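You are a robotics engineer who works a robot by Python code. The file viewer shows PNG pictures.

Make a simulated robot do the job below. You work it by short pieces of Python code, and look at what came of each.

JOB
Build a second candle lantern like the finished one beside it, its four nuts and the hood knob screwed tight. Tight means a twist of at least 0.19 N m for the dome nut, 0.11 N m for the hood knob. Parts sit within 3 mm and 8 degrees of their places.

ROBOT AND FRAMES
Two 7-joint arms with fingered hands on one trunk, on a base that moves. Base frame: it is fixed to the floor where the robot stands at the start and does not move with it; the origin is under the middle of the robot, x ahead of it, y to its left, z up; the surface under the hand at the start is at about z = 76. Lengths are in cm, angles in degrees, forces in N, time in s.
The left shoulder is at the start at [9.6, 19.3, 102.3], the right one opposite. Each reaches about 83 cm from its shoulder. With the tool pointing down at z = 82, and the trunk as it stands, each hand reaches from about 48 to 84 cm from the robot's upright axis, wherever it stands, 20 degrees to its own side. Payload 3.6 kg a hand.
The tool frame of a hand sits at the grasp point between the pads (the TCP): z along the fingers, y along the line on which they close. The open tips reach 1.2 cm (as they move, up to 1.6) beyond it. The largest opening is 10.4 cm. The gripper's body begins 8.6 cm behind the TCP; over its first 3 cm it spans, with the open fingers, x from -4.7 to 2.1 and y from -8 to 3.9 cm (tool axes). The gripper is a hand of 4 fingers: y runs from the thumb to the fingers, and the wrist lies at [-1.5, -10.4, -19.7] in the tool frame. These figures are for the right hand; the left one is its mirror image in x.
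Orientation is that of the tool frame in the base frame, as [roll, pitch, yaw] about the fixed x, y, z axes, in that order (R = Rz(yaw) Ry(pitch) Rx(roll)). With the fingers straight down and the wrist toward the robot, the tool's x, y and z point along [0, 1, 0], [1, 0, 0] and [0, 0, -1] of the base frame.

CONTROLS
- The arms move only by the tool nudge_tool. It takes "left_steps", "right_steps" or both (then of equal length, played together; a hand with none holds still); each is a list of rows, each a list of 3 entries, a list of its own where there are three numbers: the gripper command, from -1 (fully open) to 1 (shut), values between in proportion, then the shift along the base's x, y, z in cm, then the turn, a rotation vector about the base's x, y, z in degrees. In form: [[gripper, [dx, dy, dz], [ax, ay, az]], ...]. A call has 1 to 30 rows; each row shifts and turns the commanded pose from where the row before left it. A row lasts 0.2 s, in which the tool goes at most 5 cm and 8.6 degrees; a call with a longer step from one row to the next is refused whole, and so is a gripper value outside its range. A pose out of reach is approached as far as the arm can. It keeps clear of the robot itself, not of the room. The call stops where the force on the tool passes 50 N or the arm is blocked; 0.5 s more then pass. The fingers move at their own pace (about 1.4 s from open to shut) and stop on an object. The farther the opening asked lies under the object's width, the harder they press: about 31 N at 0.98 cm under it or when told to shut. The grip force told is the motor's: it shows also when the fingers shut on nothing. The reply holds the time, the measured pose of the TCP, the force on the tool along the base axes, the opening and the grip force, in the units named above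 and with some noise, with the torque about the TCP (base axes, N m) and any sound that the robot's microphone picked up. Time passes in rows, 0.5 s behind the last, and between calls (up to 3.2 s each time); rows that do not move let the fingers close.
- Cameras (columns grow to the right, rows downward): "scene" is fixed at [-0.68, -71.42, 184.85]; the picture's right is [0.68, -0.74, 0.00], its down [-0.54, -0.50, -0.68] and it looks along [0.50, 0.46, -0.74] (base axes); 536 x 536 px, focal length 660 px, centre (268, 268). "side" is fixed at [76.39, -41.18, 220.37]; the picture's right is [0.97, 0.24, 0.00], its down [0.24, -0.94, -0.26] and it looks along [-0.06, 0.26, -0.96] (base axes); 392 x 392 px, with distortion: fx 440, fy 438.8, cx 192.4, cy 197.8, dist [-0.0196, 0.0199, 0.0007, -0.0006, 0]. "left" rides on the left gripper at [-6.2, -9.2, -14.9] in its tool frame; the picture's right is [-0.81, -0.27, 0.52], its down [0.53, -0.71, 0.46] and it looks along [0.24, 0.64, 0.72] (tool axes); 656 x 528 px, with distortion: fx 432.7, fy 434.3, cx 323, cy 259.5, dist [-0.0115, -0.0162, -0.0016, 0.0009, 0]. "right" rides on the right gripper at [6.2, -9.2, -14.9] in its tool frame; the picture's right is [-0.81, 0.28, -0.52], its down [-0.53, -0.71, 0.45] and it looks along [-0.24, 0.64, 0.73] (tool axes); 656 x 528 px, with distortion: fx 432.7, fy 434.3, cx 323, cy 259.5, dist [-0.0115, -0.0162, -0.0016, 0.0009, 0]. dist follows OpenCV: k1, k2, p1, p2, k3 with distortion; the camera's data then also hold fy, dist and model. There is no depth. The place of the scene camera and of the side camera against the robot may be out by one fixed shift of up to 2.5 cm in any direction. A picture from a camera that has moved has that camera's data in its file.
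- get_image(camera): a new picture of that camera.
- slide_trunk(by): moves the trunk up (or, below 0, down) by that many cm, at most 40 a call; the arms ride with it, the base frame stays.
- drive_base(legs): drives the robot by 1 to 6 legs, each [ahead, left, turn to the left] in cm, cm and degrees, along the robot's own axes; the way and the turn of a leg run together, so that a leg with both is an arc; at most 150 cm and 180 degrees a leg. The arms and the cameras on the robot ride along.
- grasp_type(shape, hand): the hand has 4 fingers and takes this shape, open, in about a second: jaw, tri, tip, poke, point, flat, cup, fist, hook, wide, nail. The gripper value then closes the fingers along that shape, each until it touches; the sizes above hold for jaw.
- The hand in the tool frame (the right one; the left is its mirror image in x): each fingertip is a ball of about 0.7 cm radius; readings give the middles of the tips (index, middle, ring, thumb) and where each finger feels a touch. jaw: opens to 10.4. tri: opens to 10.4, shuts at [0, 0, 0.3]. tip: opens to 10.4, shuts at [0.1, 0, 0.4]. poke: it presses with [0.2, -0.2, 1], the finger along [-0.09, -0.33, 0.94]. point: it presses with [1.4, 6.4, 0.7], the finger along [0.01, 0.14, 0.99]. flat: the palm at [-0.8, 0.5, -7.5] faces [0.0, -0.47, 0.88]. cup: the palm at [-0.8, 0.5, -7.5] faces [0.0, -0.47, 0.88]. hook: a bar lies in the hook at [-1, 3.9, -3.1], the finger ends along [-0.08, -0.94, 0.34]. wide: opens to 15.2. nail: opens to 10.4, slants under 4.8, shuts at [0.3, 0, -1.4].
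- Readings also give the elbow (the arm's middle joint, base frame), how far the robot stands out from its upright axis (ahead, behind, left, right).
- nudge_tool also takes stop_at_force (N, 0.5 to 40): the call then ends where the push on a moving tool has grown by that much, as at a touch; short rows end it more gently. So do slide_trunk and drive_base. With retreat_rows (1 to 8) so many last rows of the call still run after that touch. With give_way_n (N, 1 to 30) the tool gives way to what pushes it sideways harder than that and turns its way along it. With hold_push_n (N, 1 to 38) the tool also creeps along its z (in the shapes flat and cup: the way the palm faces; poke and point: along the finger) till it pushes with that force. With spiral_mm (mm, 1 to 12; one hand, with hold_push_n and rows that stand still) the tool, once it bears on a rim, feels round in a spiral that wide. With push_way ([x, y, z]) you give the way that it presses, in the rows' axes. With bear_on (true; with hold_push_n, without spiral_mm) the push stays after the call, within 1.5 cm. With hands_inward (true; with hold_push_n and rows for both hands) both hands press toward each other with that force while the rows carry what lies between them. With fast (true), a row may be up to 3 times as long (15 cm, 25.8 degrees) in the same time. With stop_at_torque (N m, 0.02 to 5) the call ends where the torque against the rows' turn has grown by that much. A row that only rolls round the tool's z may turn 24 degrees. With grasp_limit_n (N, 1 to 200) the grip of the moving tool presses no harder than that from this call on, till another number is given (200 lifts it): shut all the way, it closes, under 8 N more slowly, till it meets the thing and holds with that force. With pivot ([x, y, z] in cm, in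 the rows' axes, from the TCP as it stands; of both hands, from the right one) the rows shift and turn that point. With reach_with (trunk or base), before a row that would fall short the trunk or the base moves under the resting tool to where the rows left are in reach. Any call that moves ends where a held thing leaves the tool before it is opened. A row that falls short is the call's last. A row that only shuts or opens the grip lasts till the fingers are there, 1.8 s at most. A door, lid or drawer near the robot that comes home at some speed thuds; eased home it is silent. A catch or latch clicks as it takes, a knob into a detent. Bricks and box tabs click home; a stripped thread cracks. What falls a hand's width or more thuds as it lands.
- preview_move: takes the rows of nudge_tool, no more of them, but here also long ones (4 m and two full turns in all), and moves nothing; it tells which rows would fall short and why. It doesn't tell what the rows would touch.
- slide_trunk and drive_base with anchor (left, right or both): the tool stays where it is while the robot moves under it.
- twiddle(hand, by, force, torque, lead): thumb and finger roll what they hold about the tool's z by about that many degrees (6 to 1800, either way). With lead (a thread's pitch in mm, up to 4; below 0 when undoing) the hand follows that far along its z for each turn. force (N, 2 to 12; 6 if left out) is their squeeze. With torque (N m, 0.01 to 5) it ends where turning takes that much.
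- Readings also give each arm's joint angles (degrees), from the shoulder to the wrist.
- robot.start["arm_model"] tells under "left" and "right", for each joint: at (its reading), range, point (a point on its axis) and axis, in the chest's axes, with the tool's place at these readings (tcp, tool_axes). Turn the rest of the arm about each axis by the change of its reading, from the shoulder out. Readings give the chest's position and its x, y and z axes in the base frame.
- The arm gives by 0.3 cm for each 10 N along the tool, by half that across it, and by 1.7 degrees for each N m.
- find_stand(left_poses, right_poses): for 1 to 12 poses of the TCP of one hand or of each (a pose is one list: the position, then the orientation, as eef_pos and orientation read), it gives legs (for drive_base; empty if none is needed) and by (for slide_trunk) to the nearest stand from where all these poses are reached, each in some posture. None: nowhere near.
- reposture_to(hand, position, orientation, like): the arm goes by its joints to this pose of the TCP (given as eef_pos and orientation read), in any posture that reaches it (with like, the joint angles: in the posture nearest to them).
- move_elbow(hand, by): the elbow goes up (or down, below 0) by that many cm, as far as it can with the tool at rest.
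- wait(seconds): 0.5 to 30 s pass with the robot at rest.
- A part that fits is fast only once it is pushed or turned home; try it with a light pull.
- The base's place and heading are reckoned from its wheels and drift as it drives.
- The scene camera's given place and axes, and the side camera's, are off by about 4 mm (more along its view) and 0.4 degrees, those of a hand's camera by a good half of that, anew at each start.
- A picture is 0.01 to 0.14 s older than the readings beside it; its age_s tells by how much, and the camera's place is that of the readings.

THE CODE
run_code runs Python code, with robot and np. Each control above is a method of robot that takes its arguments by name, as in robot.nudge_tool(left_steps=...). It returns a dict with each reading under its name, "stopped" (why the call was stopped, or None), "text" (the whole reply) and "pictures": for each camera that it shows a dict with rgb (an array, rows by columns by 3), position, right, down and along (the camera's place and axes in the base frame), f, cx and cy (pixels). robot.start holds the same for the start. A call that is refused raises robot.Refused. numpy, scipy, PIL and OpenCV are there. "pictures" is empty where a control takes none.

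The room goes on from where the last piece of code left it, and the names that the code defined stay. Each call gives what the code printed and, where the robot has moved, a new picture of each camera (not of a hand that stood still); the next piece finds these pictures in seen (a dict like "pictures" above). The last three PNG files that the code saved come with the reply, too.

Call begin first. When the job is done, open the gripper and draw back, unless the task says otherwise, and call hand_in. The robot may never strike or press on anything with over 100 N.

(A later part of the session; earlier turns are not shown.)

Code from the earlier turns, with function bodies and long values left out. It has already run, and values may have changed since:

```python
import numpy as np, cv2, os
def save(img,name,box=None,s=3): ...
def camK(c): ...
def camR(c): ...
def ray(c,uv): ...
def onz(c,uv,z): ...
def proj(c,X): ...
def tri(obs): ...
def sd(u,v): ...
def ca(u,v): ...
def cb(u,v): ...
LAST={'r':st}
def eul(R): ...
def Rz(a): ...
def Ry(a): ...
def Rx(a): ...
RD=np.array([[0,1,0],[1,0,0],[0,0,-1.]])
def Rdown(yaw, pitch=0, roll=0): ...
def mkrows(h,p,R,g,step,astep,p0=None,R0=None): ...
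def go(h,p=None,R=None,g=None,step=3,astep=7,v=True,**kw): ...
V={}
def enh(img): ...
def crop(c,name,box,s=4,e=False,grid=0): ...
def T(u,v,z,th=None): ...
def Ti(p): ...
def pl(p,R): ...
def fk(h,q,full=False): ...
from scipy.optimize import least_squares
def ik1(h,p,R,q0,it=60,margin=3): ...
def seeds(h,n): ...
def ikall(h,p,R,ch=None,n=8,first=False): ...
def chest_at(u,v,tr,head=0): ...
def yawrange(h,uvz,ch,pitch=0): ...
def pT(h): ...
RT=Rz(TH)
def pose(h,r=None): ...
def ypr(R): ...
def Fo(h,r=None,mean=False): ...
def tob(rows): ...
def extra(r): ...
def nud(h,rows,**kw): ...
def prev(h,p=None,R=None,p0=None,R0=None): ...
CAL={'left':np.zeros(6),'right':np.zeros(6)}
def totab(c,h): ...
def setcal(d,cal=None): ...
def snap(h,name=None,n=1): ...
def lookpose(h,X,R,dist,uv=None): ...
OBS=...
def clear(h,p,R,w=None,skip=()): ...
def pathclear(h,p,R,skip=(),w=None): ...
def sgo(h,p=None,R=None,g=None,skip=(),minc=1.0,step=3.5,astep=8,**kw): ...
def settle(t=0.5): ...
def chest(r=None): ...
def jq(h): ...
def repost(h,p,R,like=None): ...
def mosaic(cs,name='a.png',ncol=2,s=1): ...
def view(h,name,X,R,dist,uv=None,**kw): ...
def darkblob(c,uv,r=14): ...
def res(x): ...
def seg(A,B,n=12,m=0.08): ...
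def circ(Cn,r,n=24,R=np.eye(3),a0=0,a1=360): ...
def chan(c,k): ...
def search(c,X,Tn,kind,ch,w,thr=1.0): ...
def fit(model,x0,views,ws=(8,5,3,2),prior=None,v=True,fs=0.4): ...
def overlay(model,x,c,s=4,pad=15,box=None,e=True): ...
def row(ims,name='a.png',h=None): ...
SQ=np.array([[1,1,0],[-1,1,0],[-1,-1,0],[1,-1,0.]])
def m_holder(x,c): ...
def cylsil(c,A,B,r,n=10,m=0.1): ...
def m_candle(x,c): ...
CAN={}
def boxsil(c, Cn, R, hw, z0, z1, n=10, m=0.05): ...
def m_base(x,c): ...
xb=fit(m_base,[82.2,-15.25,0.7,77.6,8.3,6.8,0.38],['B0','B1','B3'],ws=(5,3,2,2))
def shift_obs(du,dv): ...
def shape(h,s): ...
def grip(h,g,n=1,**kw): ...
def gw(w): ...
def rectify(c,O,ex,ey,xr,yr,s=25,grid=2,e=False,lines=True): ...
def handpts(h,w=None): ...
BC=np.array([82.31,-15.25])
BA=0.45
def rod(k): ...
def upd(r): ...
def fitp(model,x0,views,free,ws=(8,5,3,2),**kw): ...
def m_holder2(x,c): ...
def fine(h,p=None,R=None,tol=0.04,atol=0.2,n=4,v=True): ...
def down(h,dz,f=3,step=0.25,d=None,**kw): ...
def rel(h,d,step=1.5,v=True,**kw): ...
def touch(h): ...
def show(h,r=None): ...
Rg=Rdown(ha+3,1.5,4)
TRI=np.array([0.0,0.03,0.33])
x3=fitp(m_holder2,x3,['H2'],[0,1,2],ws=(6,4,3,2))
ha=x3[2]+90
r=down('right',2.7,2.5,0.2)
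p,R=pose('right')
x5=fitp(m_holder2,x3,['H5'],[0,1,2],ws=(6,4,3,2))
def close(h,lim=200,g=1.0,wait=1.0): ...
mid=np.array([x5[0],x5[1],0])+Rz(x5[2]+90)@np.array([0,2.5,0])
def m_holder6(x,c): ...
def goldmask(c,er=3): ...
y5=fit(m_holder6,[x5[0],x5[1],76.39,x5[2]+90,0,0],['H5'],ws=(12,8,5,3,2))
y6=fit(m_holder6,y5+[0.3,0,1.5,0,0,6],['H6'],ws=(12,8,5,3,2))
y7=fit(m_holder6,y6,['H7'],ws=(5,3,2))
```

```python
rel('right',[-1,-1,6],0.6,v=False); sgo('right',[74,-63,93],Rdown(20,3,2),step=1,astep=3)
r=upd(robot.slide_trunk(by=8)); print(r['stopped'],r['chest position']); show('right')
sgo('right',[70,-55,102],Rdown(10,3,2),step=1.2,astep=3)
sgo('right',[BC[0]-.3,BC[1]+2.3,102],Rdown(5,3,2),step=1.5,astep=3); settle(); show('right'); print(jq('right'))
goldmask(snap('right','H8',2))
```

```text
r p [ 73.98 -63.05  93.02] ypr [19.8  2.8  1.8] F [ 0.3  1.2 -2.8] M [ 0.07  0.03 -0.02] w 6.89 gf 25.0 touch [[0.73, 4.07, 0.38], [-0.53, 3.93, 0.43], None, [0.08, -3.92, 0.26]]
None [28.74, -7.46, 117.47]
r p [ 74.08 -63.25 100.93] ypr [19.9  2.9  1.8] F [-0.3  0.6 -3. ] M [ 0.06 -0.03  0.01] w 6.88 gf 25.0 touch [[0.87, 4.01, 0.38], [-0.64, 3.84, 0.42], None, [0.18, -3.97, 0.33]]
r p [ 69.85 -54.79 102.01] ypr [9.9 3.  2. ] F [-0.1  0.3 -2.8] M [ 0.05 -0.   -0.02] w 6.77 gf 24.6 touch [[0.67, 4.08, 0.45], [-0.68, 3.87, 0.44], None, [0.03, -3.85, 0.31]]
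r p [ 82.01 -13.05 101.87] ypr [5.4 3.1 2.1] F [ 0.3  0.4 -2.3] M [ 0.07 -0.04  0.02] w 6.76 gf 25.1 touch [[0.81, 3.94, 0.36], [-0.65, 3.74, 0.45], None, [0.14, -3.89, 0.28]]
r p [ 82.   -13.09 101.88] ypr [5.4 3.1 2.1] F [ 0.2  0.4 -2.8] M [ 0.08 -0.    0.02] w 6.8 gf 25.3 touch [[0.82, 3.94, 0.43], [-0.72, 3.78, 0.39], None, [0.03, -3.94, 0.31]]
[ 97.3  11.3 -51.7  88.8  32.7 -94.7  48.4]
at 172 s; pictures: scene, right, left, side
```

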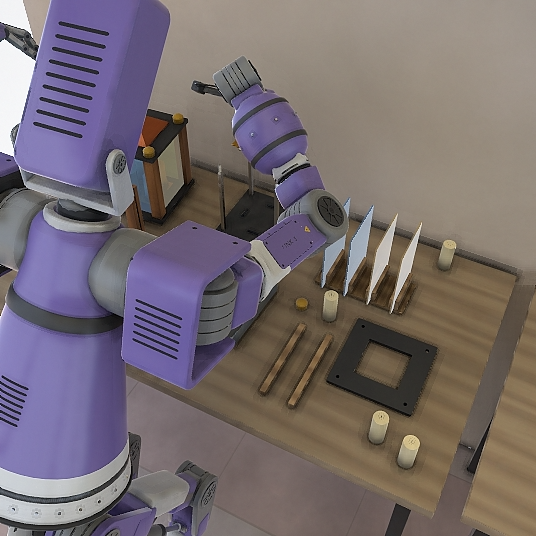

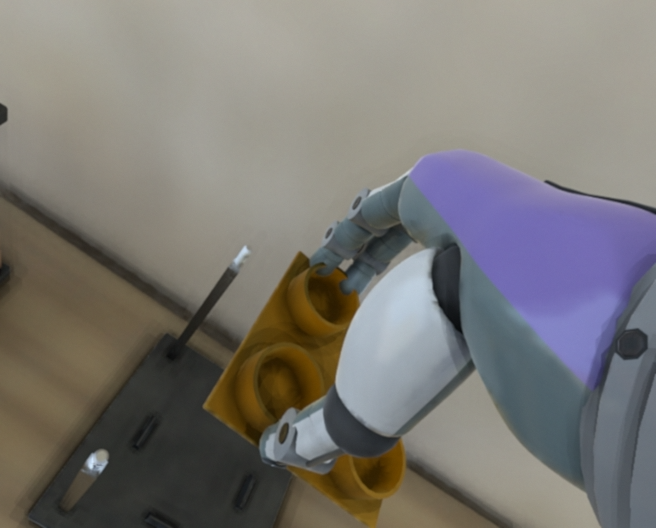

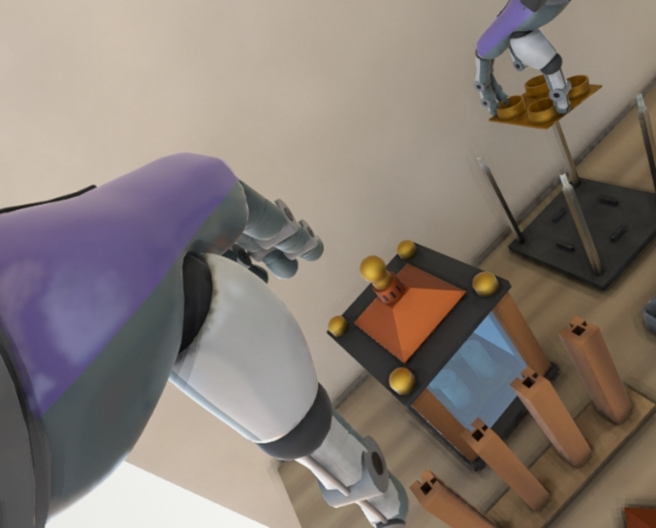

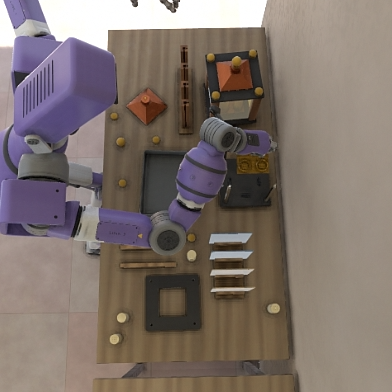

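```python
def elbow(h): return RT.T@np.array(LAST['r'][h+'_elbow'])
def armclear(h,skip=()):
    p,R=pose(h); w=p+R@np.array([-1.5 if h=='right' else 1.5,-10.4,-19.7]); e=elbow(h)
    t=np.array([0,.2,.35,.5,.65,.8,.9]); X=e+(w-e)*t[:,None]; rr=np.array([6,4.5,5.5,6.2,6.2,5.2,3.5]); best=(99,'')
    for k,b in OBS.items():
        if k in skip: continue
        lo=np.array(b[0::2]);hi=np.array(b[1::2]); d=(np.linalg.norm(np.maximum(np.maximum(lo-X,X-hi),0),axis=1)-rr).min()
        if d<best[0]: best=(round(float(d),1),k)
    return best
print(elbow('right'))
r=upd(robot.move_elbow(hand='right',by=14)); print(elbow('right'),jq('right')); show('right')
got=[]
view('left','LB0',[82,-15,84],Rdown(-55,10),48,(490,270))
goldmask(snap('right','H8',2))
def inhand(y,c):
    R=Rdown(y[3],y[4],y[5])@RD.T; return c['tR'].T@(np.array(y[:3])-c['tp']), c['tR'].T@R
def fromhand(ih,p,R): return np.r_[p+R@ih[0],ypr(R@ih[1]@RD)]
ih=inhand(y7,V['H7']); y8=fit(m_holder6,fromhand(ih,*pose('right')),['H8'],ws=(8,5,3,2))
xl=fitp(m_base,xb,['LB0'],[0,1,2],ws=(10,6,3,2))
row([overlay(m_holder6,y8,'H8',2),overlay(m_base,xl,'LB0',2.5)])
```

```text
[ 57.04 -37.87 107.22]
[ 57.22 -42.11 120.79] [126.7  20.2 -93.   88.8  61.4 -71.5  70. ]
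r p [ 81.98 -13.   101.9 ] ypr [5.5 3.2 2.1] F [ 0.2  0.3 -3.7] M [ 0.04 -0.04  0.  ] w 6.79 gf 24.9 touch [[0.84, 3.94, 0.4], [-0.67, 3.79, 0.42], None, [0.06, -3.95, 0.35]]
LB0 [ 78.3    5.01 108.41] [ 97.3  48.1 -39.3  88.9  91.2 -80.1 -21.4]
fit [ 82.15 -15.02 100.59  -0.07   0.06   9.46] n 65 med 0.23 inl 0.86
fit [ 81.97 -14.69   0.31] n 142 med 0.35 inl 0.89
at 176 s; pictures: scene, left, side, a.png
```

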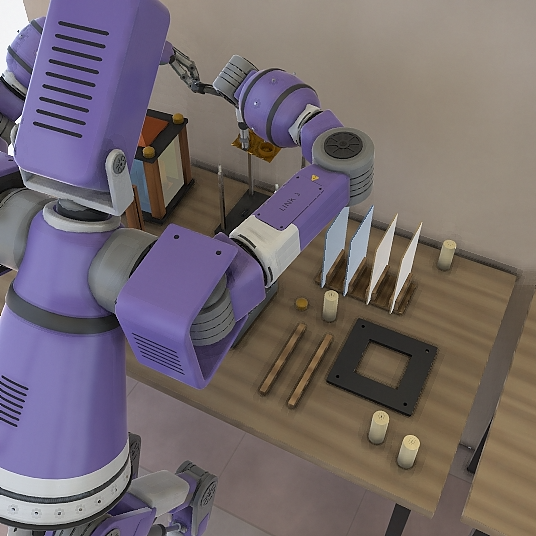

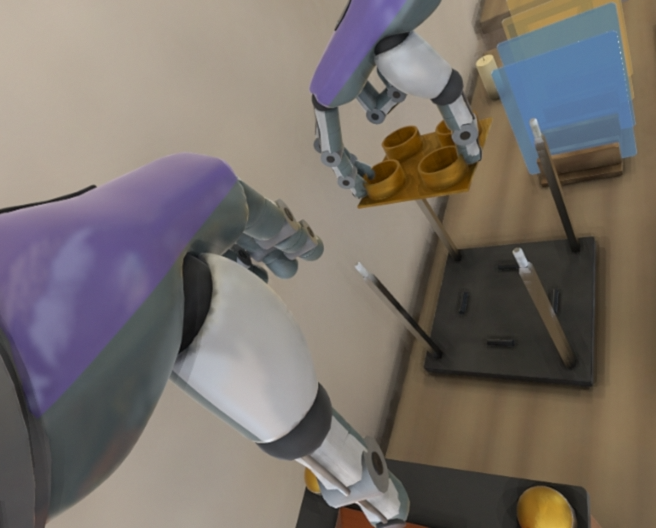

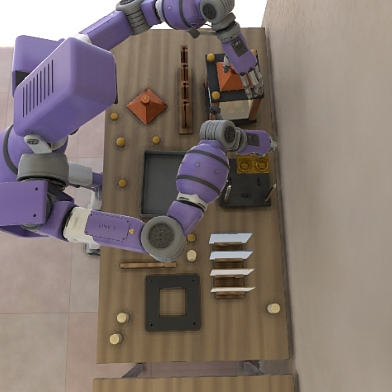

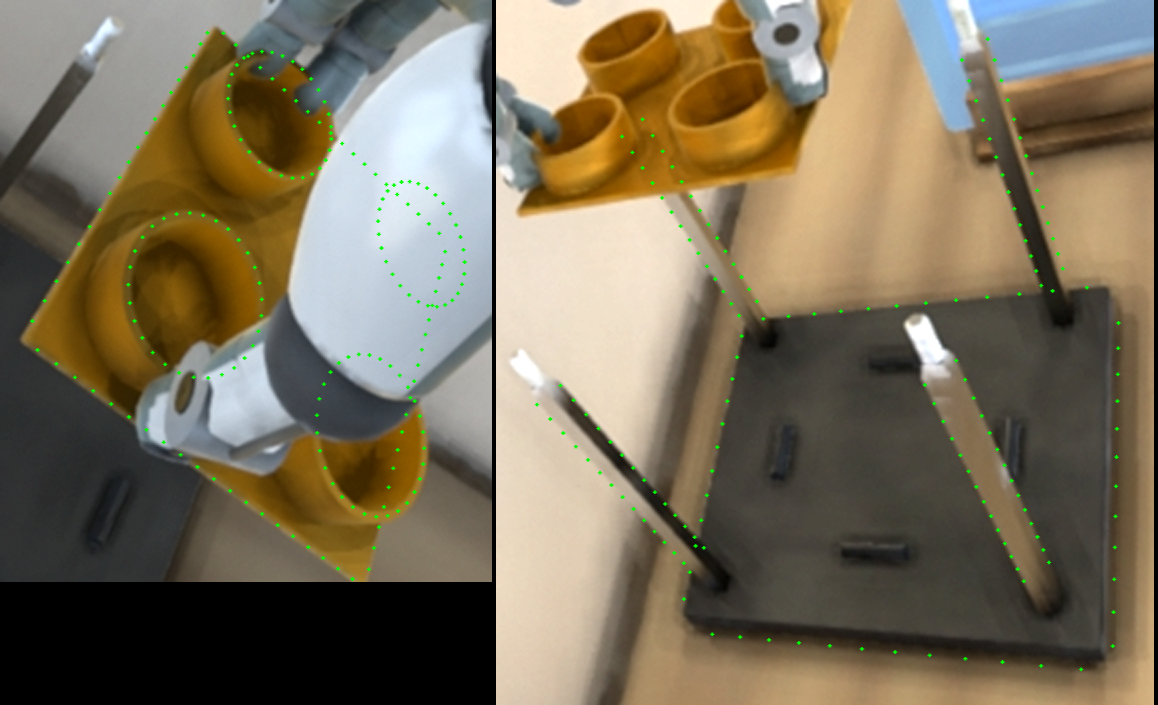

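```python
def m_base(x,c):
    u,v,a,zt,hw,d,rh=x; R=Rz(a); Cn=np.array([u,v,0]); out=[]
    Q=Cn+SQ@R.T*hw
    for i in range(4):
        A,B=Q[i],Q[(i+1)%4]; nrm=(A+B)/2-Cn; vis=(c['p0']-np.array([BC[0],BC[1],0]))@(Rz(BA)@(SQ[i]+SQ[(i+1)%4])/2)>8.5
        if not vis: out.append((seg(A+[0,0,zt],B+[0,0,zt],14,0.06),'edge','rgb'))
    for i in range(4):
        for s_ in boxsil(c,Cn+R@SQ[i]*d,R,rh,79,94.5,16): out.append((s_,'edge','rgb'))
    return out
def reloc(c,model,x,ws=(8,5,3,2),pr=(0.5,0.5,0.5,0.5,0.5,0.5),v=True):
    c=V[c] if isinstance(c,str) else c; cal0=c.get('cal',CAL.get(c['h'],np.zeros(6))).copy(); cal=cal0.copy(); base=CAL.get(c['h'],np.zeros(6))
    for w in ws:
        setcal(c,cal); cs=model(x,c); g=[search(c,X,Tn,k,ch,w) for (X,Tn),k,ch in cs]
        m,nr,ok=[np.concatenate([a[k] for a in g]) for k in range(3)]; X=np.vstack([a[0][0] for a in cs])
        def res(y):
            d=setcal({k:c[k] for k in('p0','R0','h','f','cx','cy','fy','dist') if k in c},y)
            return np.r_[((proj(d,X)-m)*nr).sum(1)[ok],(y-base)/np.array(pr)*0.8]
        s=least_squares(res,cal,loss='cauchy',f_scale=max(.4,w/5)); cal=s.x
    setcal(c,cal); c['cal']=cal
    if v: print('reloc',cal.round(2),'n',len(s.fun),'med',np.median(np.abs(s.fun)).round(2))
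    return cal
Rp=Rdown(5.5,3,1)
for z in(93,86,82.5):
    p=np.array([82.15,-13.2,z]); print(clear('right',p,Rp,8.3))
    r=go('right',p,Rp,step=0.5,stop_at_force=4); print(armclear('right'),elbow('right'))
    if r['stopped']: break
settle(); goldmask(snap('right','H9',2)); snap('left','LB1',2)
ih=inhand(y8,V['H8']); y9=fit(m_holder6,fromhand(ih,*pose('right')),['H9'],ws=(8,5,3,2))
row([rectify(n,[BC[0],BC[1],77.9],Rz(BA)@[0,-1,0],Rz(BA)@[-1,0,0],(-7,7),(-7,7),40,1,True) for n in('B1','B3')])
```

```text
(2.4, 'BL')
r p [ 82.28 -13.4   93.31] ypr [5.5 3.  1.2] F [ 0.9 -0.7 -2.2] M [ 0.07  0.   -0.02] w 6.69 gf 24.9 touch [[0.83, 4.07, 0.46], [-0.71, 3.75, 0.37], None, [0.09, -3.88, 0.37]]
(12.5, 'FR') [ 57.7  -41.79 116.36]
(2.4, 'BL')
r p [ 82.02 -13.03  85.9 ] ypr [5.3 2.9 1.2] F [ 0.3 -0.2 -3.1] M [ 0.06 -0.03  0.01] w 6.68 gf 25.8 touch [[0.87, 3.99, 0.43], [-0.69, 3.79, 0.41], None, [0.1, -3.94, 0.26]]
(6.7, 'FR') [ 57.8  -40.81 112.5 ]
(2.1, 'FL')
r p [ 82.19 -13.36  82.51] ypr [5.5 2.7 0.6] F [ 0.2  0.5 -2.7] M [ 0.08 -0.   -0.04] w 6.68 gf 24.9 touch [[0.78, 3.96, 0.44], [-0.75, 3.8, 0.29], None, [0.13, -3.93, 0.32]]
(4.3, 'FR') [ 57.75 -40.07 110.6 ]
fit [ 82.25 -15.31  81.11  -1.15  -0.45   8.84] n 65 med 0.29 inl 0.86
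at 186 s; pictures: scene, right, side, a.png
```

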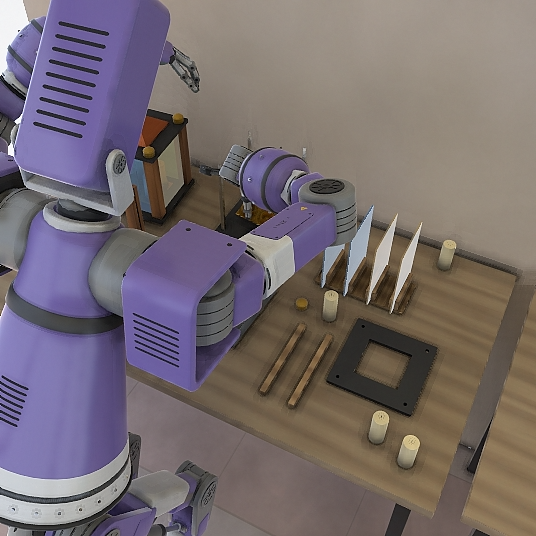

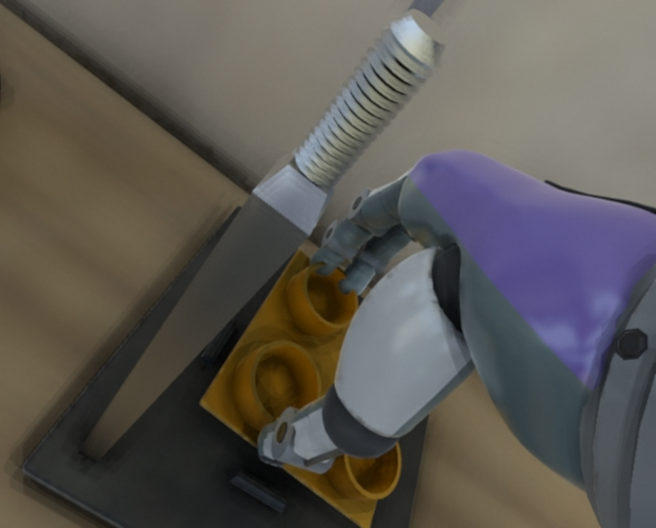

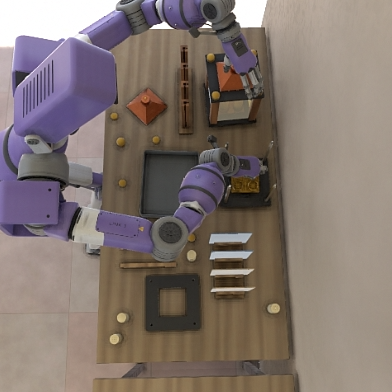

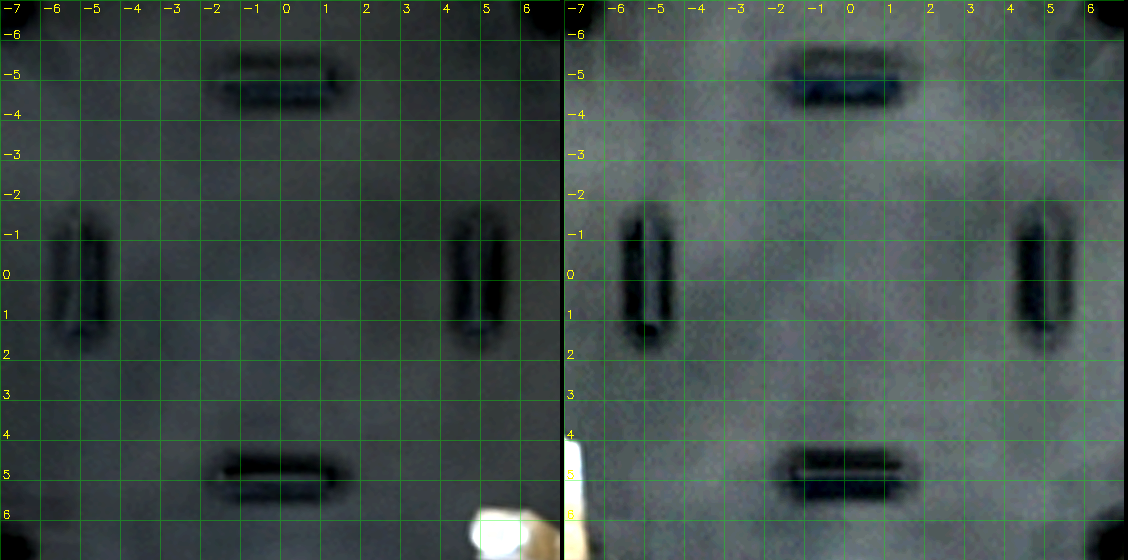

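```python
reloc('LB0',m_base,xb); CAL['left']=V['LB0']['cal'].copy(); setcal(V['LB1']); reloc('LB1',m_base,xb,ws=(4,3,2))
goldmask(V['LB1'],1)
yl=fit(m_holder6,y9,['LB1'],ws=(6,4,3,2))
yj=fit(m_holder6,y9,['LB1','H9'],ws=(5,3,2))
def m_ribs(x,c):
    out=[]
    for k in range(4):
        R=Rz(BA+90*k); Cn=np.r_[BC,0]
        for d in(4.75,5.15): out.append((seg(Cn+R@[d,-1.2,77.95],Cn+R@[d,1.2,77.95],6,0),'edge','gray'))
    return out
row([overlay(lambda x,c:m_base(xb,c)+m_holder6(x,c)+m_ribs(0,c),yj,'LB1',4,box=(400,215,620,400)),overlay(lambda x,c:m_base(xb,c)+m_holder6(x,c)+m_ribs(0,c),yj,'H9',2,box=(0,170,420,528))])
```

```text
reloc [-0.15 -0.53  0.24  0.12  0.05  0.05] n 144 med 0.17
reloc [-0.19 -0.43  0.21  0.04 -0.08 -0.  ] n 137 med 0.2
fit [ 82.17 -15.23  81.07  -1.36   0.34   7.87] n 115 med 0.15 inl 0.9
fit [ 82.14 -15.2   81.2   -1.51  -0.19   7.23] n 173 med 0.33 inl 0.77
at 186 s; pictures: a.png
```

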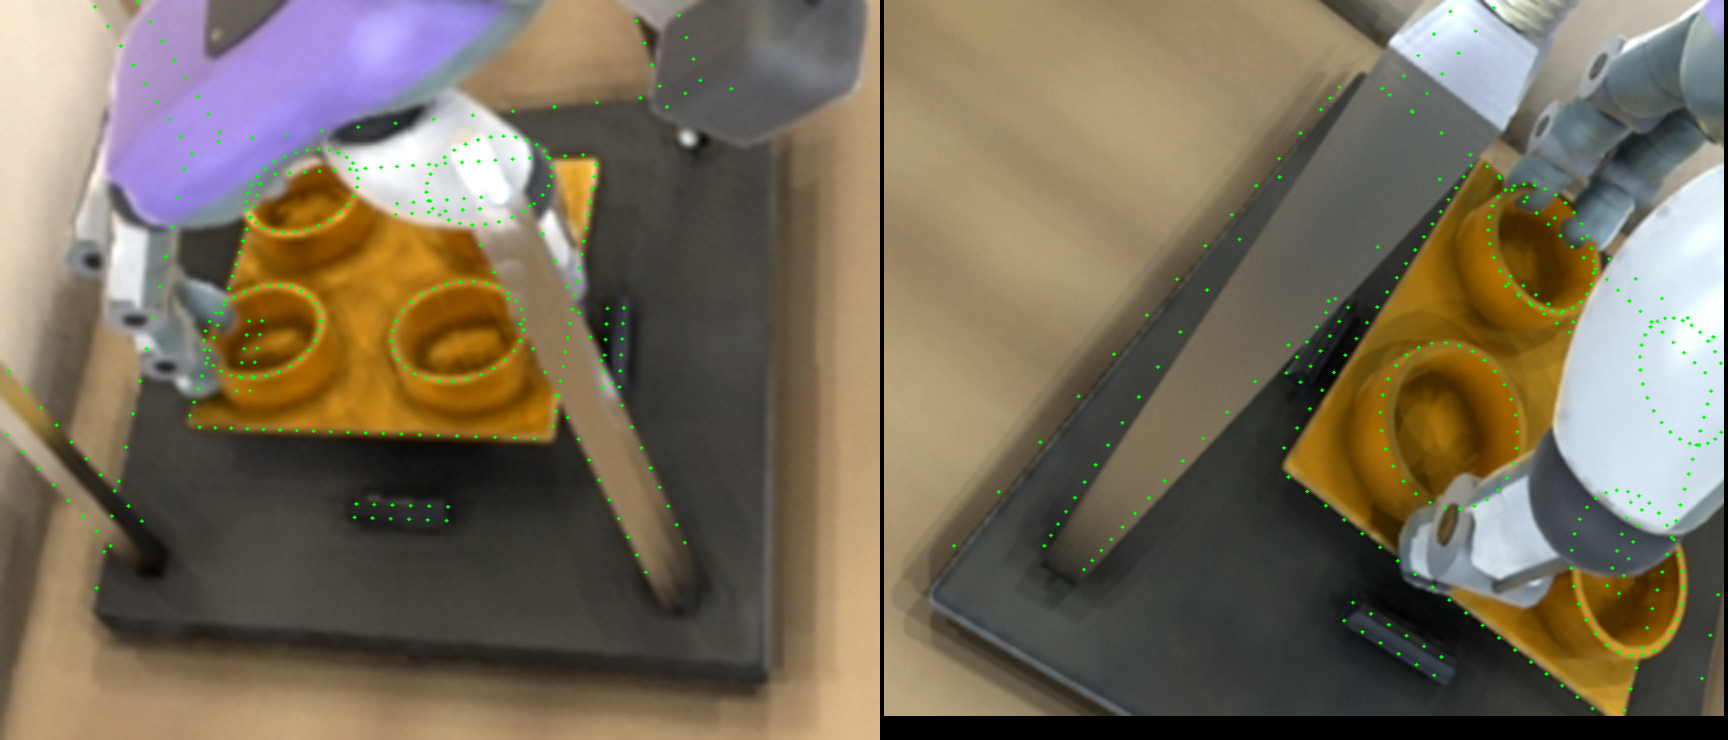

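```python
p,R=pose('right'); p1=p+[0.1,0.13,-1.8]
fine('right',p1,Rz(1.2)@R,tol=0.06)
ih=inhand(y9,V['H9'])
def holdcheck():
    goldmask(snap('right','H9',2)); snap('left','LB1',2); reloc('LB1',m_base,xb,ws=(4,3,2),v=False); goldmask(V['LB1'],1)
    y=fit(m_holder6,fromhand(ih,*pose('right')),['H9'],ws=(8,5,3,2)); yl=fit(m_holder6,y,['LB1'],ws=(6,4,3,2)); return y,yl
y9,yl=holdcheck()
r=down('right',2.4,4,0.15)
settle(); show('right')
y9,yl=holdcheck()
row([overlay(lambda x,c:m_holder6(x,c),yl,'LB1',4,box=(400,215,620,400)),crop(V['H9'],None,(100,170,450,528),2,True)])
```

```text
r p [ 82.23 -13.2   80.78] ypr [6.9 2.8 0.6] F [ 0.9  0.1 -2.1] M [ 0.05 -0.01  0.01] w 6.68 gf 24.8 touch [[0.88, 4.0, 0.38], [-0.75, 3.81, 0.24], None, [0.06, -3.84, 0.19]]
fit [ 82.3  -15.16  79.6    0.49  -0.34   9.05] n 69 med 0.26 inl 0.93
fit [ 82.25 -15.08  79.41   0.2    0.42   8.35] n 116 med 0.13 inl 0.91
   >> stopped in row 13 (right hand): the force on the tool changed by as much as was asked; the commanded pose now lies on the row's line, as far along as the tool got
r p [ 82.29 -13.18  79.33] ypr [6.8 2.4 0.3] F [-0.6  0.8 -0.5] M [-0.12  0.09  0.01] w 6.73 gf 24.8 touch [[0.82, 3.96, 0.32], [-0.7, 3.81, 0.43], None, [0.05, -3.94, 0.2]]
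r p [ 82.3  -13.18  79.33] ypr [6.8 2.4 0.4] F [ 0.2  0.7 -0.9] M [-0.08  0.08 -0.02] w 6.73 gf 25.5 touch [[0.83, 3.9, 0.43], [-0.66, 3.86, 0.36], None, [0.1, -3.87, 0.28]]
fit [ 82.25 -15.28  78.4   -0.05   1.66   1.05] n 67 med 0.22 inl 0.88
fit [ 82.34 -15.34  78.03   0.1    1.41   0.55] n 113 med 0.2 inl 0.95
at 192 s; pictures: scene, right, side, a.png
```

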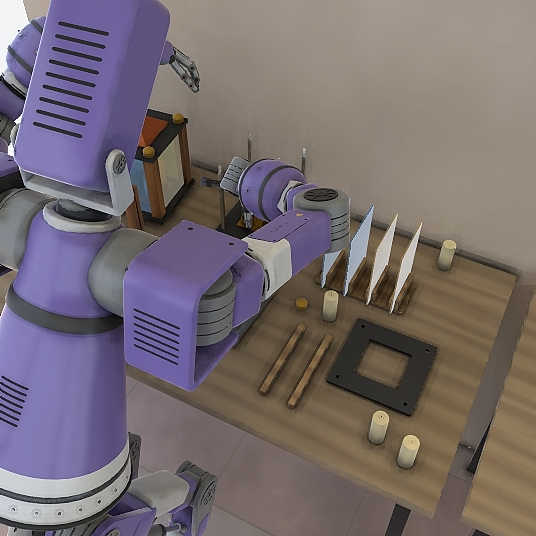

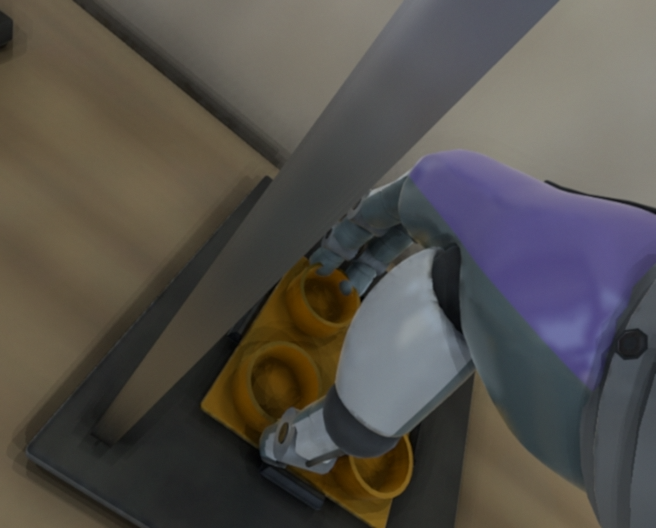

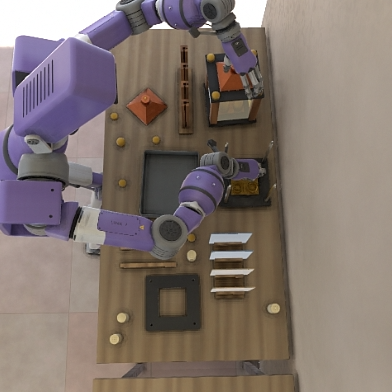

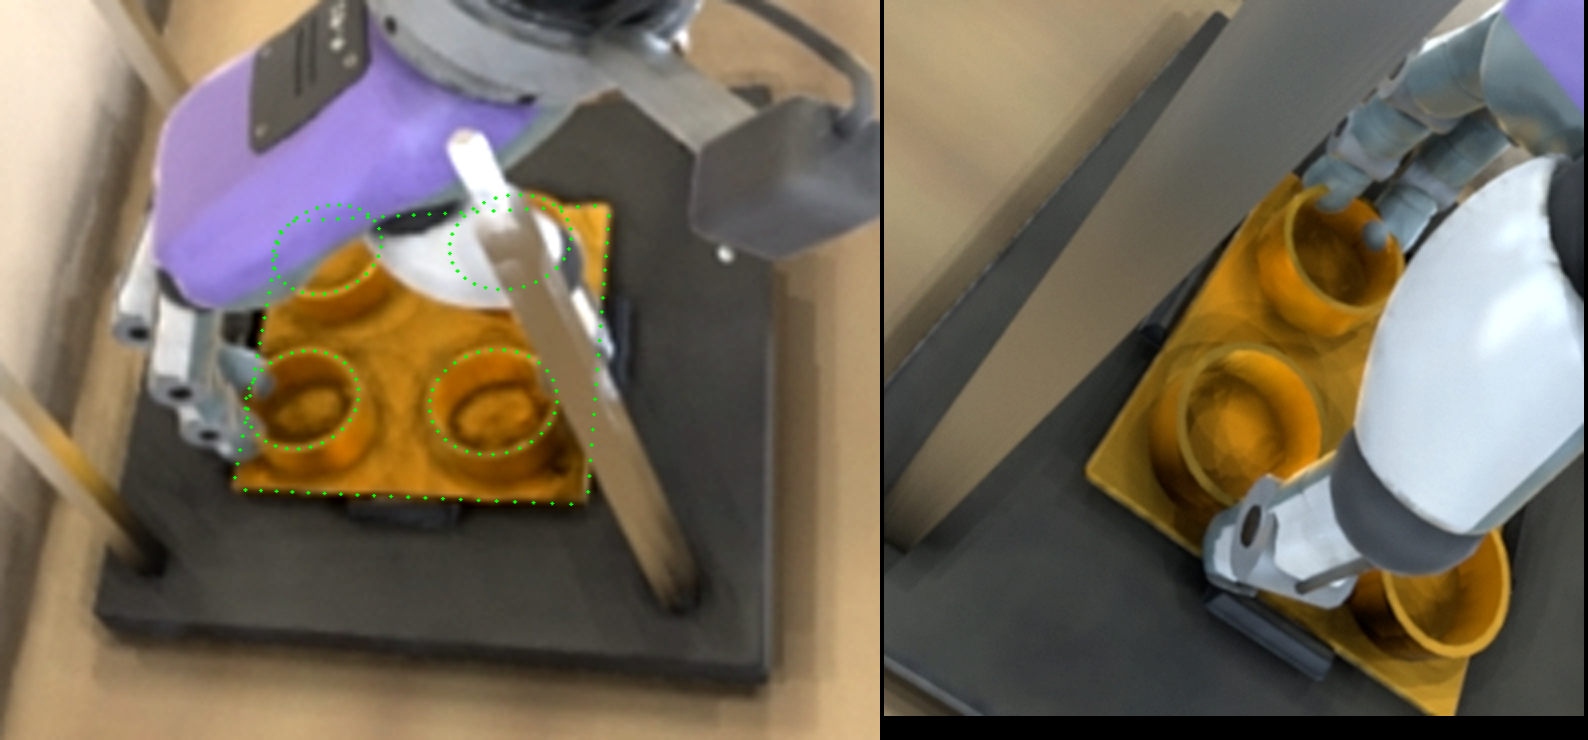

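```python
rel('right',[0,0.17,0.0]); settle(); show('right')
r=down('right',0.8,4,0.1)
settle(); show('right')
y9,yl=holdcheck()
row([overlay(lambda x,c:m_holder6(x,c),yl,'LB1',4,box=(400,215,620,400)),crop(V['H9'],None,(100,170,450,528),2,True)])
```

```text
r p [ 82.26 -13.07  79.21] ypr [6.8 2.5 0.1] F [-0.4 -0.4 -1.4] M [-0.1   0.12 -0.04] w 6.73 gf 25.6 touch [[0.71, 3.81, 0.4], [-0.71, 3.77, 0.36], None, [-0.04, -3.84, 0.31]]
r p [ 82.26 -13.05  79.21] ypr [6.8 2.5 0.1] F [-0.4 -1.6 -0.1] M [-0.04  0.09 -0.01] w 6.73 gf 24.9 touch [[0.79, 3.88, 0.38], [-0.73, 3.78, 0.52], None, [0.02, -3.91, 0.35]]
   >> stopped in row 4 (right hand): the force on the tool changed by as much as was asked; the commanded pose now lies on the row's line, as far along as the tool got
r p [ 82.28 -13.11  79.18] ypr [6.9 2.4 0.1] F [ 0.6 -0.7 -1.8] M [-0.1   0.09  0.03] w 6.73 gf 25.0 touch [[0.67, 3.92, 0.35], [-0.68, 3.82, 0.37], None, [0.09, -3.89, 0.31]]
r p [ 82.27 -13.09  79.17] ypr [6.9 2.4 0.1] F [ 0.5 -1.5  0. ] M [-0.08  0.13  0.1 ] w 6.73 gf 25.0 touch [[0.7, 3.9, 0.37], [-0.73, 3.87, 0.41], None, [-0.01, -3.9, 0.29]]
fit [ 82.39 -15.28  78.32  -0.03   1.83  -0.  ] n 73 med 0.34 inl 0.82
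fit [ 82.44 -15.4   77.88   0.12   1.32  -0.38] n 115 med 0.19 inl 0.87
at 195 s; pictures: scene, side, a.png
```

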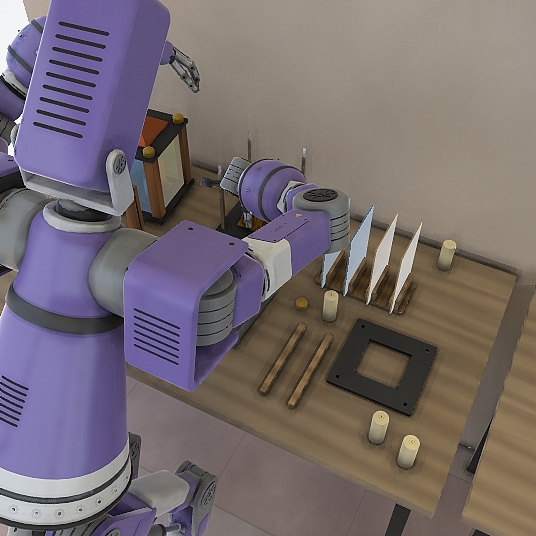

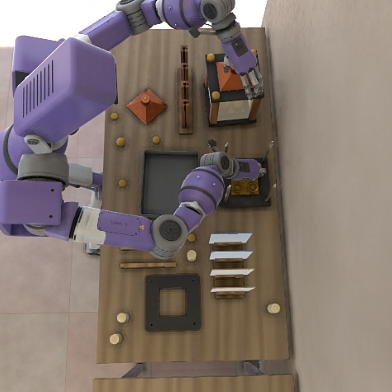

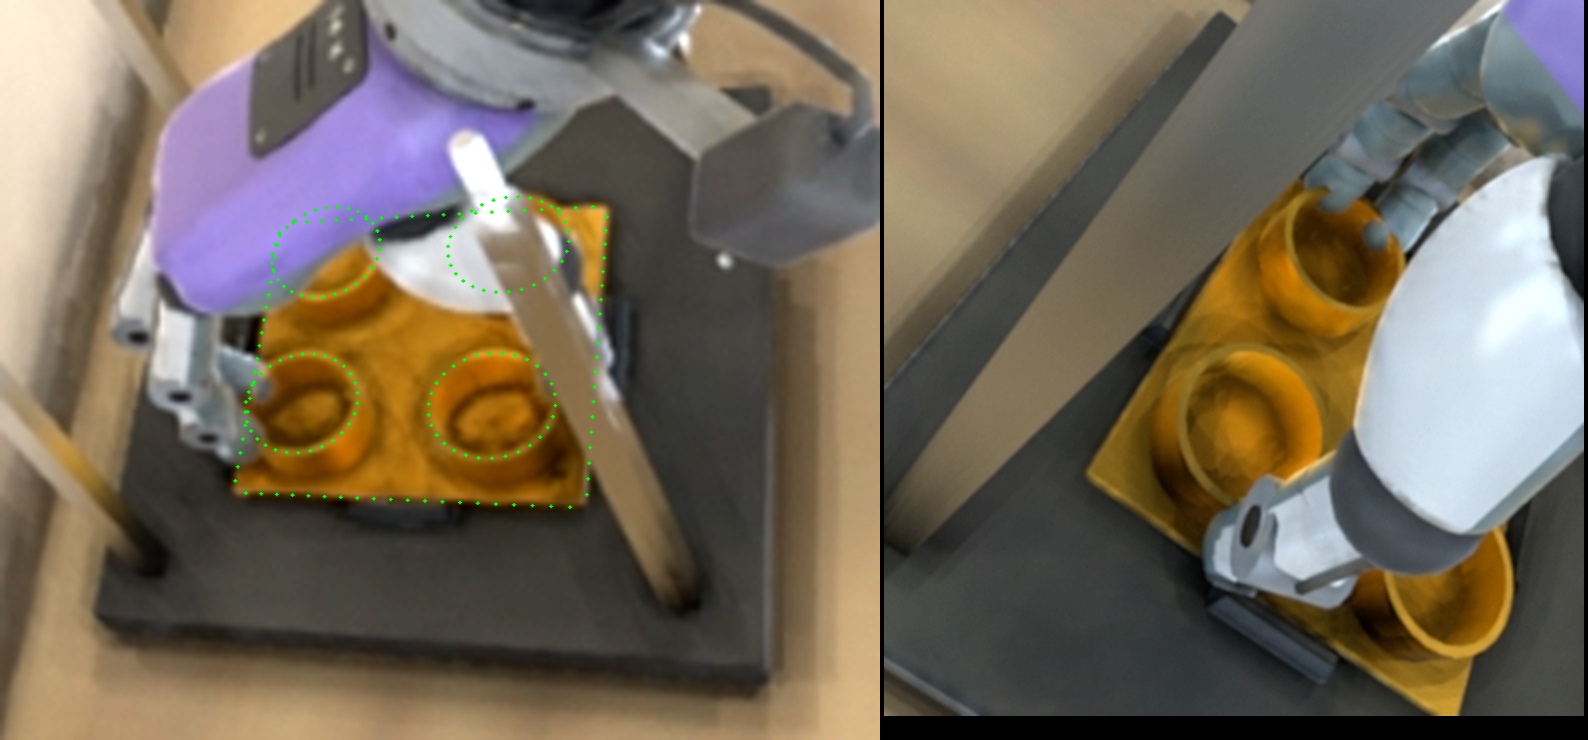

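```python
nud('right',[[gw(w),[0,0,0],[0,0,0]] for w in(7.0,7.4,7.8,8.2,8.6,9.0,9.0,9.0)]); settle(); show('right')
p,R=pose('right')
go('right',p+[0,0,4],None,step=0.6,stop_at_force=6)
go('right',p+[0,0,22],None,step=1.5)
sgo('right',lookpose('right',[82.3,-15.2,79],Rdown(0,-15),42,(190,270)),Rdown(0,-15)); settle()
goldmask(snap('right','H9',2),1); snap('left','LB1',2); reloc('LB1',m_base,xb,ws=(4,3,2)); reloc('H9',m_base,xb,ws=(4,3,2)); goldmask(V['LB1'],1)
for vs in(['H9'],['LB1'],['H9','LB1']): yh=fit(m_holder6,[82.3,-15.25,77.9,0.45,0,0],vs,ws=(5,3,2))
row([crop(V['LB1'],None,(400,215,620,400),4,True),crop(V['H9'],None,(70,160,310,400),3,True)])
```

```text
r p [ 82.18 -13.05  79.03] ypr [6.8 2.6 0.3] F [ 0.2 -0.1  0.6] M [-0.01  0.02  0.01] w 9.13 gf 0.0 
r p [ 82.21 -12.95  83.16] ypr [6.8 2.5 0.4] F [-0.4 -1.   0. ] M [-0.02  0.04 -0.02] w 9.24 gf 0.0 
r p [ 82.14 -13.26 101.15] ypr [6.8 2.5 0.4] F [ 0.1 -0.1 -0.4] M [-0.01 -0.03  0.  ] w 9.27 gf 0.1 
r p [ 75.6  -21.05 102.44] ypr [ -0.3 -14.7  -0.1] F [0.1 0.2 0.4] M [0.01 0.04 0.07] w 9.26 gf 0.0 
reloc [-0.13 -0.48  0.24  0.1  -0.   -0.03] n 149 med 0.16
reloc [ 0.32 -0.03 -0.64 -0.05  0.12  0.33] n 77 med 0.17
fit [ 82.45 -15.2   77.99  -0.07   0.39   0.  ] n 200 med 0.08 inl 0.98
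fit [ 82.48 -15.37  77.74  -0.07   0.23  -0.09] n 181 med 0.1 inl 0.93
fit [ 82.43 -15.21  78.    -0.03   0.3    0.21] n 381 med 0.18 inl 0.96
at 204 s; pictures: scene, right, side, a.png
```

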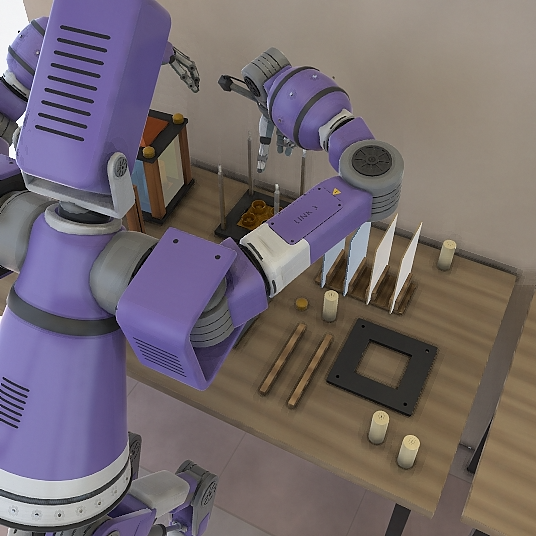

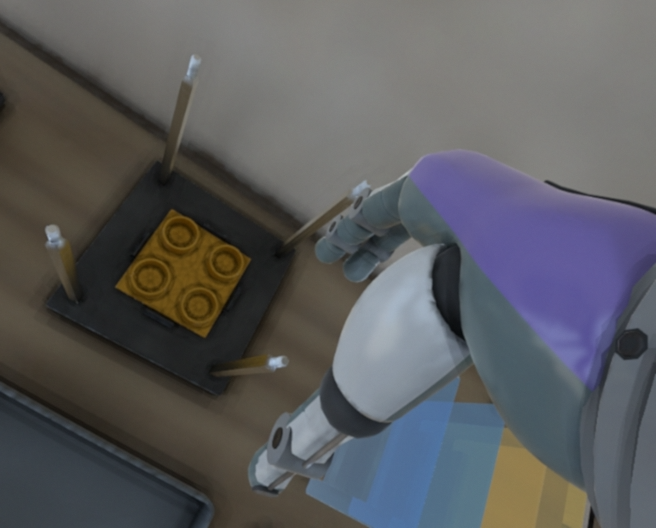

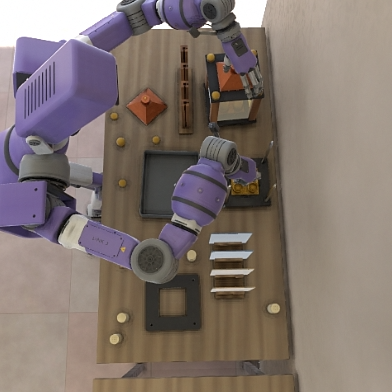

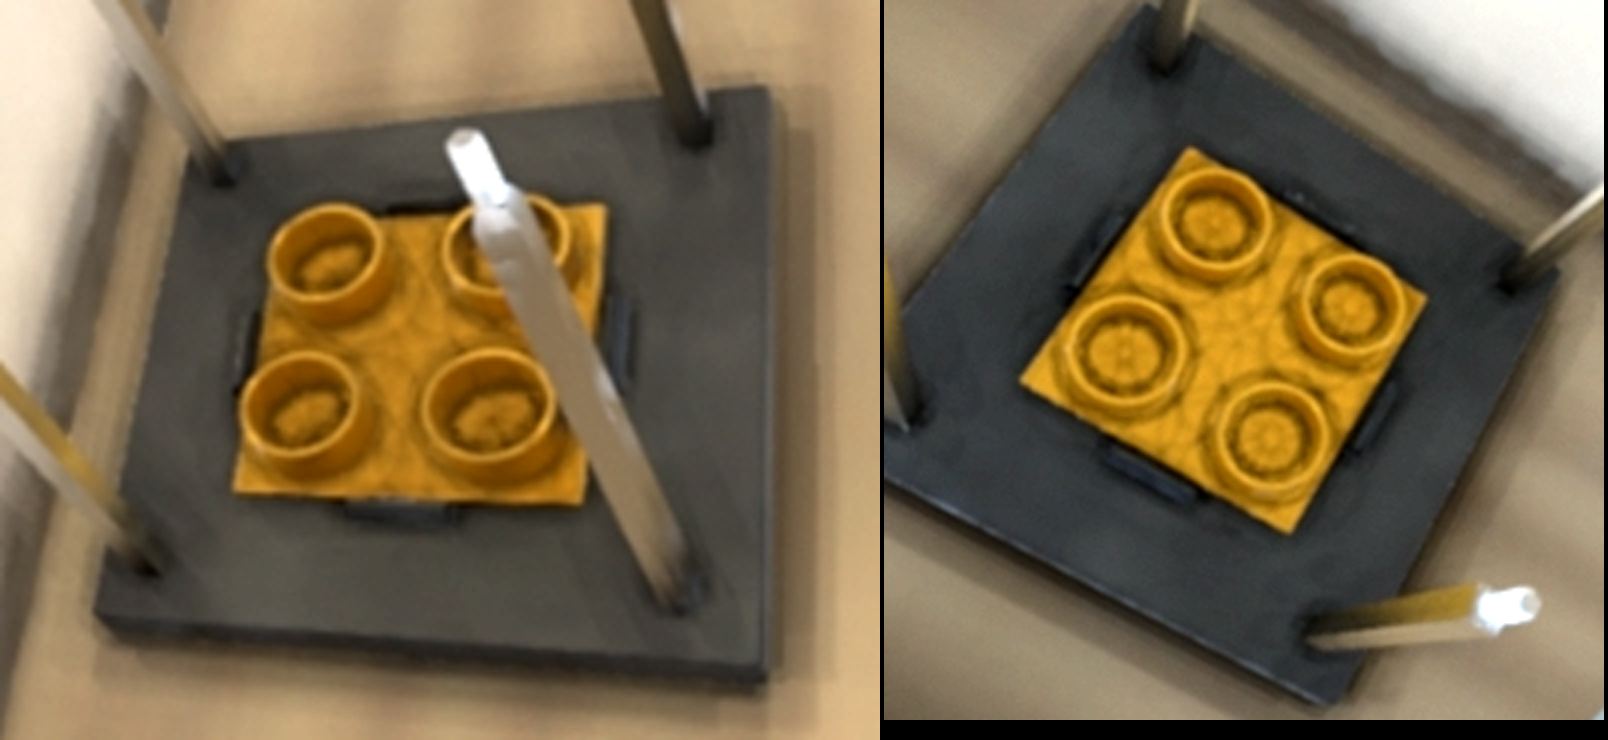

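```python
def handpts(h,w=None):
    w=LAST['r'][h+'_gripper_width'] if w is None else w
    sh=LAST['r'][h+'_shape']; y=w/2+0.7
    t=np.clip((w-3)/7,0,1); d1=np.array([1.64,-1.15])*(1-t)+np.array([0.6,-1.9])*t; k=(y+2.4)*(1-t)+(y+0.5)*t
    xs={'tri':(0.9,-0.9),'jaw':(0.6,-1.1,-2.8),'wide':(0.6,-1.1,-2.8)}.get(sh,(0.05,))
    pts=[]
    for x in xs: pts+=[(x,y,.35,.72),(x,y+d1[0]/2,.35+d1[1]/2,.72),(x,y+d1[0],.35+d1[1],.8),(x,(y+d1[0]+k)/2,-2.2,.8),(x,k,-3.4,.9),(x,(k+3.3)/2,-5.2,.9)]
    pts+=[(0,-y,.3,.72),(0,-y-.45*(1-t),-.65,.75),(0,-y-.9*(1-t),-1.6,.85),(0.1,-max(y*.7+1.9,3),-3,.9),(0.2,-max(y*.6+2.0,3),-4.6,1.2),
         (1,3.3,-7,1.2),(-1.3,3.3,-7,1.2),(-3.5,3.3,-7,1.2),(0.2,-3.2,-7,1.9),(-1.3,0,-9.5,2.2),(-3,0,-9.5,1.7),(-1.4,-3.5,-11.3,2.6),(-1.5,-6,-13.7,3.3),(-1.5,-8.2,-16.7,3.3),(-1.5,-10.4,-19.7,4.7),(6.5,-9.9,-15.5,1.6),(4,-8.5,-14.2,0.8),(2.3,-7.8,-13.4,0.8)]
    if len(xs)<3: pts+=[(-3.0,2.2,-3.9,.9),(-2.6,-.3,-4.3,.9)]
    if len(xs)<2: pts+=[(-1.1,2.4,-3.7,.9),(-0.9,-.2,-4.2,.9)]
    a=np.array(pts,float)
    if h=='left': a[:,0]*=-1
    return a
CYL={}
def clear(h,p,R,w=None,skip=()):
    a=handpts(h,w); X=p+a[:,:3]@R.T; best=(99,'')
    for k,b in OBS.items():
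        if k in skip: continue
        lo=np.array(b[0::2]);hi=np.array(b[1::2]); d=(np.linalg.norm(np.maximum(np.maximum(lo-X,X-hi),0),axis=1)-a[:,3]).min()
        if d<best[0]: best=(round(float(d),1),k)
    for k,(u,v,r,z) in CYL.items():
        if k in skip: continue
        d=(np.hypot(np.maximum(np.hypot(X[:,0]-u,X[:,1]-v)-r,0),np.maximum(X[:,2]-z,0))-a[:,3]).min()
        if d<best[0]: best=(round(float(d),1),k)
    return best
for k in CAN:
    OBS.pop(k,None); CYL[k]=(CAN[k][0],CAN[k][1],1.41,83.3)
YH=np.array([82.43,-15.21,77.9,0,0,0])
CUP={k:YH[:2]+2.5*np.array(s_) for k,s_ in {'FL':(-1,1),'FR':(-1,-1),'BL':(1,1),'BR':(1,-1)}.items()}
import itertools
yaws=list(range(-90,91,15))
def cupclear(k,placed,ro=0):
    for j in placed: CYL['x'+j]=(*CUP[j],1.41,85.0)
    o=[clear('right',np.r_[CUP[k],84.3],Rdown(y,0,ro),3.5)[0] for y in yaws]
    for j in placed: CYL.pop('x'+j)
    return o
print(yaws)
for order in(['FL','FR','BL','BR'],['BL','BR','FL','FR'],['FL','BL','BR','FR'],['FR','BR','FL','BL']):
    print(order)
    for i,k in enumerate(order): print('  ',k,cupclear(k,order[:i]))
print('c4',[clear('right',np.r_[CAN['c4'][:2],82.4],Rdown(y),3.8,skip=('c4',)) for y in yaws])
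```

```text
[-90, -75, -60, -45, -30, -15, 0, 15, 30, 45, 60, 75, 90]
['FL', 'FR', 'BL', 'BR']
   FL [-0.1, -1.5, -2.1, -1.9, -0.6, 0.8, 1.8, 2.6, 1.5, 0.7, 0.7, 1.4, 1.0]
   FR [-0.4, 0.2, 0.7, 0.9, 1.1, 1.0, -0.3, -1.6, -2.1, -1.8, -0.5, -0.6, -0.6]
   BL [0.6, 2.5, 1.6, 0.7, 0.7, 0.2, -0.0, 0.2, -0.1, 0.1, -0.2, 0.4, -0.5]
   BR [-0.0, 0.2, -0.2, 0.2, -0.1, 0.2, -0.5, 0.2, 0.7, 0.5, -0.5, -0.6, -0.6]
['BL', 'BR', 'FL', 'FR']
   BL [0.6, 2.5, 1.6, 0.7, 0.7, 1.5, 1.0, 0.9, -0.1, 0.1, -0.2, 0.4, -0.5]
   BR [-0.0, 0.2, -0.2, 0.2, -0.1, 0.4, -0.5, 0.2, 1.0, 0.5, -0.5, -0.6, -0.6]
   FL [-0.1, -1.5, -2.1, -1.9, -0.6, -0.6, -0.6, -0.6, -0.5, 0.5, 0.7, 1.4, 1.0]
   FR [-0.4, 0.2, 0.7, 0.5, -0.5, -0.6, -0.6, -1.6, -2.1, -1.8, -0.5, -0.6, -0.6]
['FL', 'BL', 'BR', 'FR']
   FL [-0.1, -1.5, -2.1, -1.9, -0.6, 0.8, 1.8, 2.6, 1.5, 0.7, 0.7, 1.4, 1.0]
   BL [0.6, 2.5, 1.6, 0.7, 0.7, 0.2, -0.0, 0.2, -0.1, 0.1, -0.2, 0.4, -0.5]
   BR [-0.0, 0.2, -0.2, 0.2, -0.1, 0.4, -0.5, 0.2, 1.0, 0.5, -0.5, -0.6, -0.6]
   FR [-0.4, 0.2, 0.7, 0.5, -0.5, -0.6, -0.6, -1.6, -2.1, -1.8, -0.5, -0.6, -0.6]
['FR', 'BR', 'FL', 'BL']
   FR [-0.4, 0.2, 1.1, 0.9, 1.1, 1.0, -0.3, -1.6, -2.1, -1.8, -0.5, 1.0, 1.9]
   BR [0.6, 0.8, -0.2, 0.2, -0.1, 0.2, -0.5, 0.2, 0.7, 0.8, 1.0, 0.8, -0.4]
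   FL [-0.6, -1.5, -2.1, -1.9, -0.6, 0.8, 1.8, 2.6, 1.5, 0.7, 0.7, 0.2, -0.0]
   BL [-0.6, -0.6, -0.5, 0.5, 0.7, 0.2, -0.0, 0.2, -0.1, 0.1, -0.2, 0.2, -0.5]
c4 [(-1.6, 'wall'), (-0.6, 'wall'), (0.2, 'panes'), (-0.2, 'wall'), (-0.8, 'wall'), (-0.9, 'wall'), (-0.9, 'wall'), (-0.9, 'wall'), (-1.1, 'wall'), (-1.2, 'wall'), (-1.2, 'wall'), (-0.8, 'wall'), (-1.5, 'wall')]
at 204 s; pictures: none, as the robot has not moved
```

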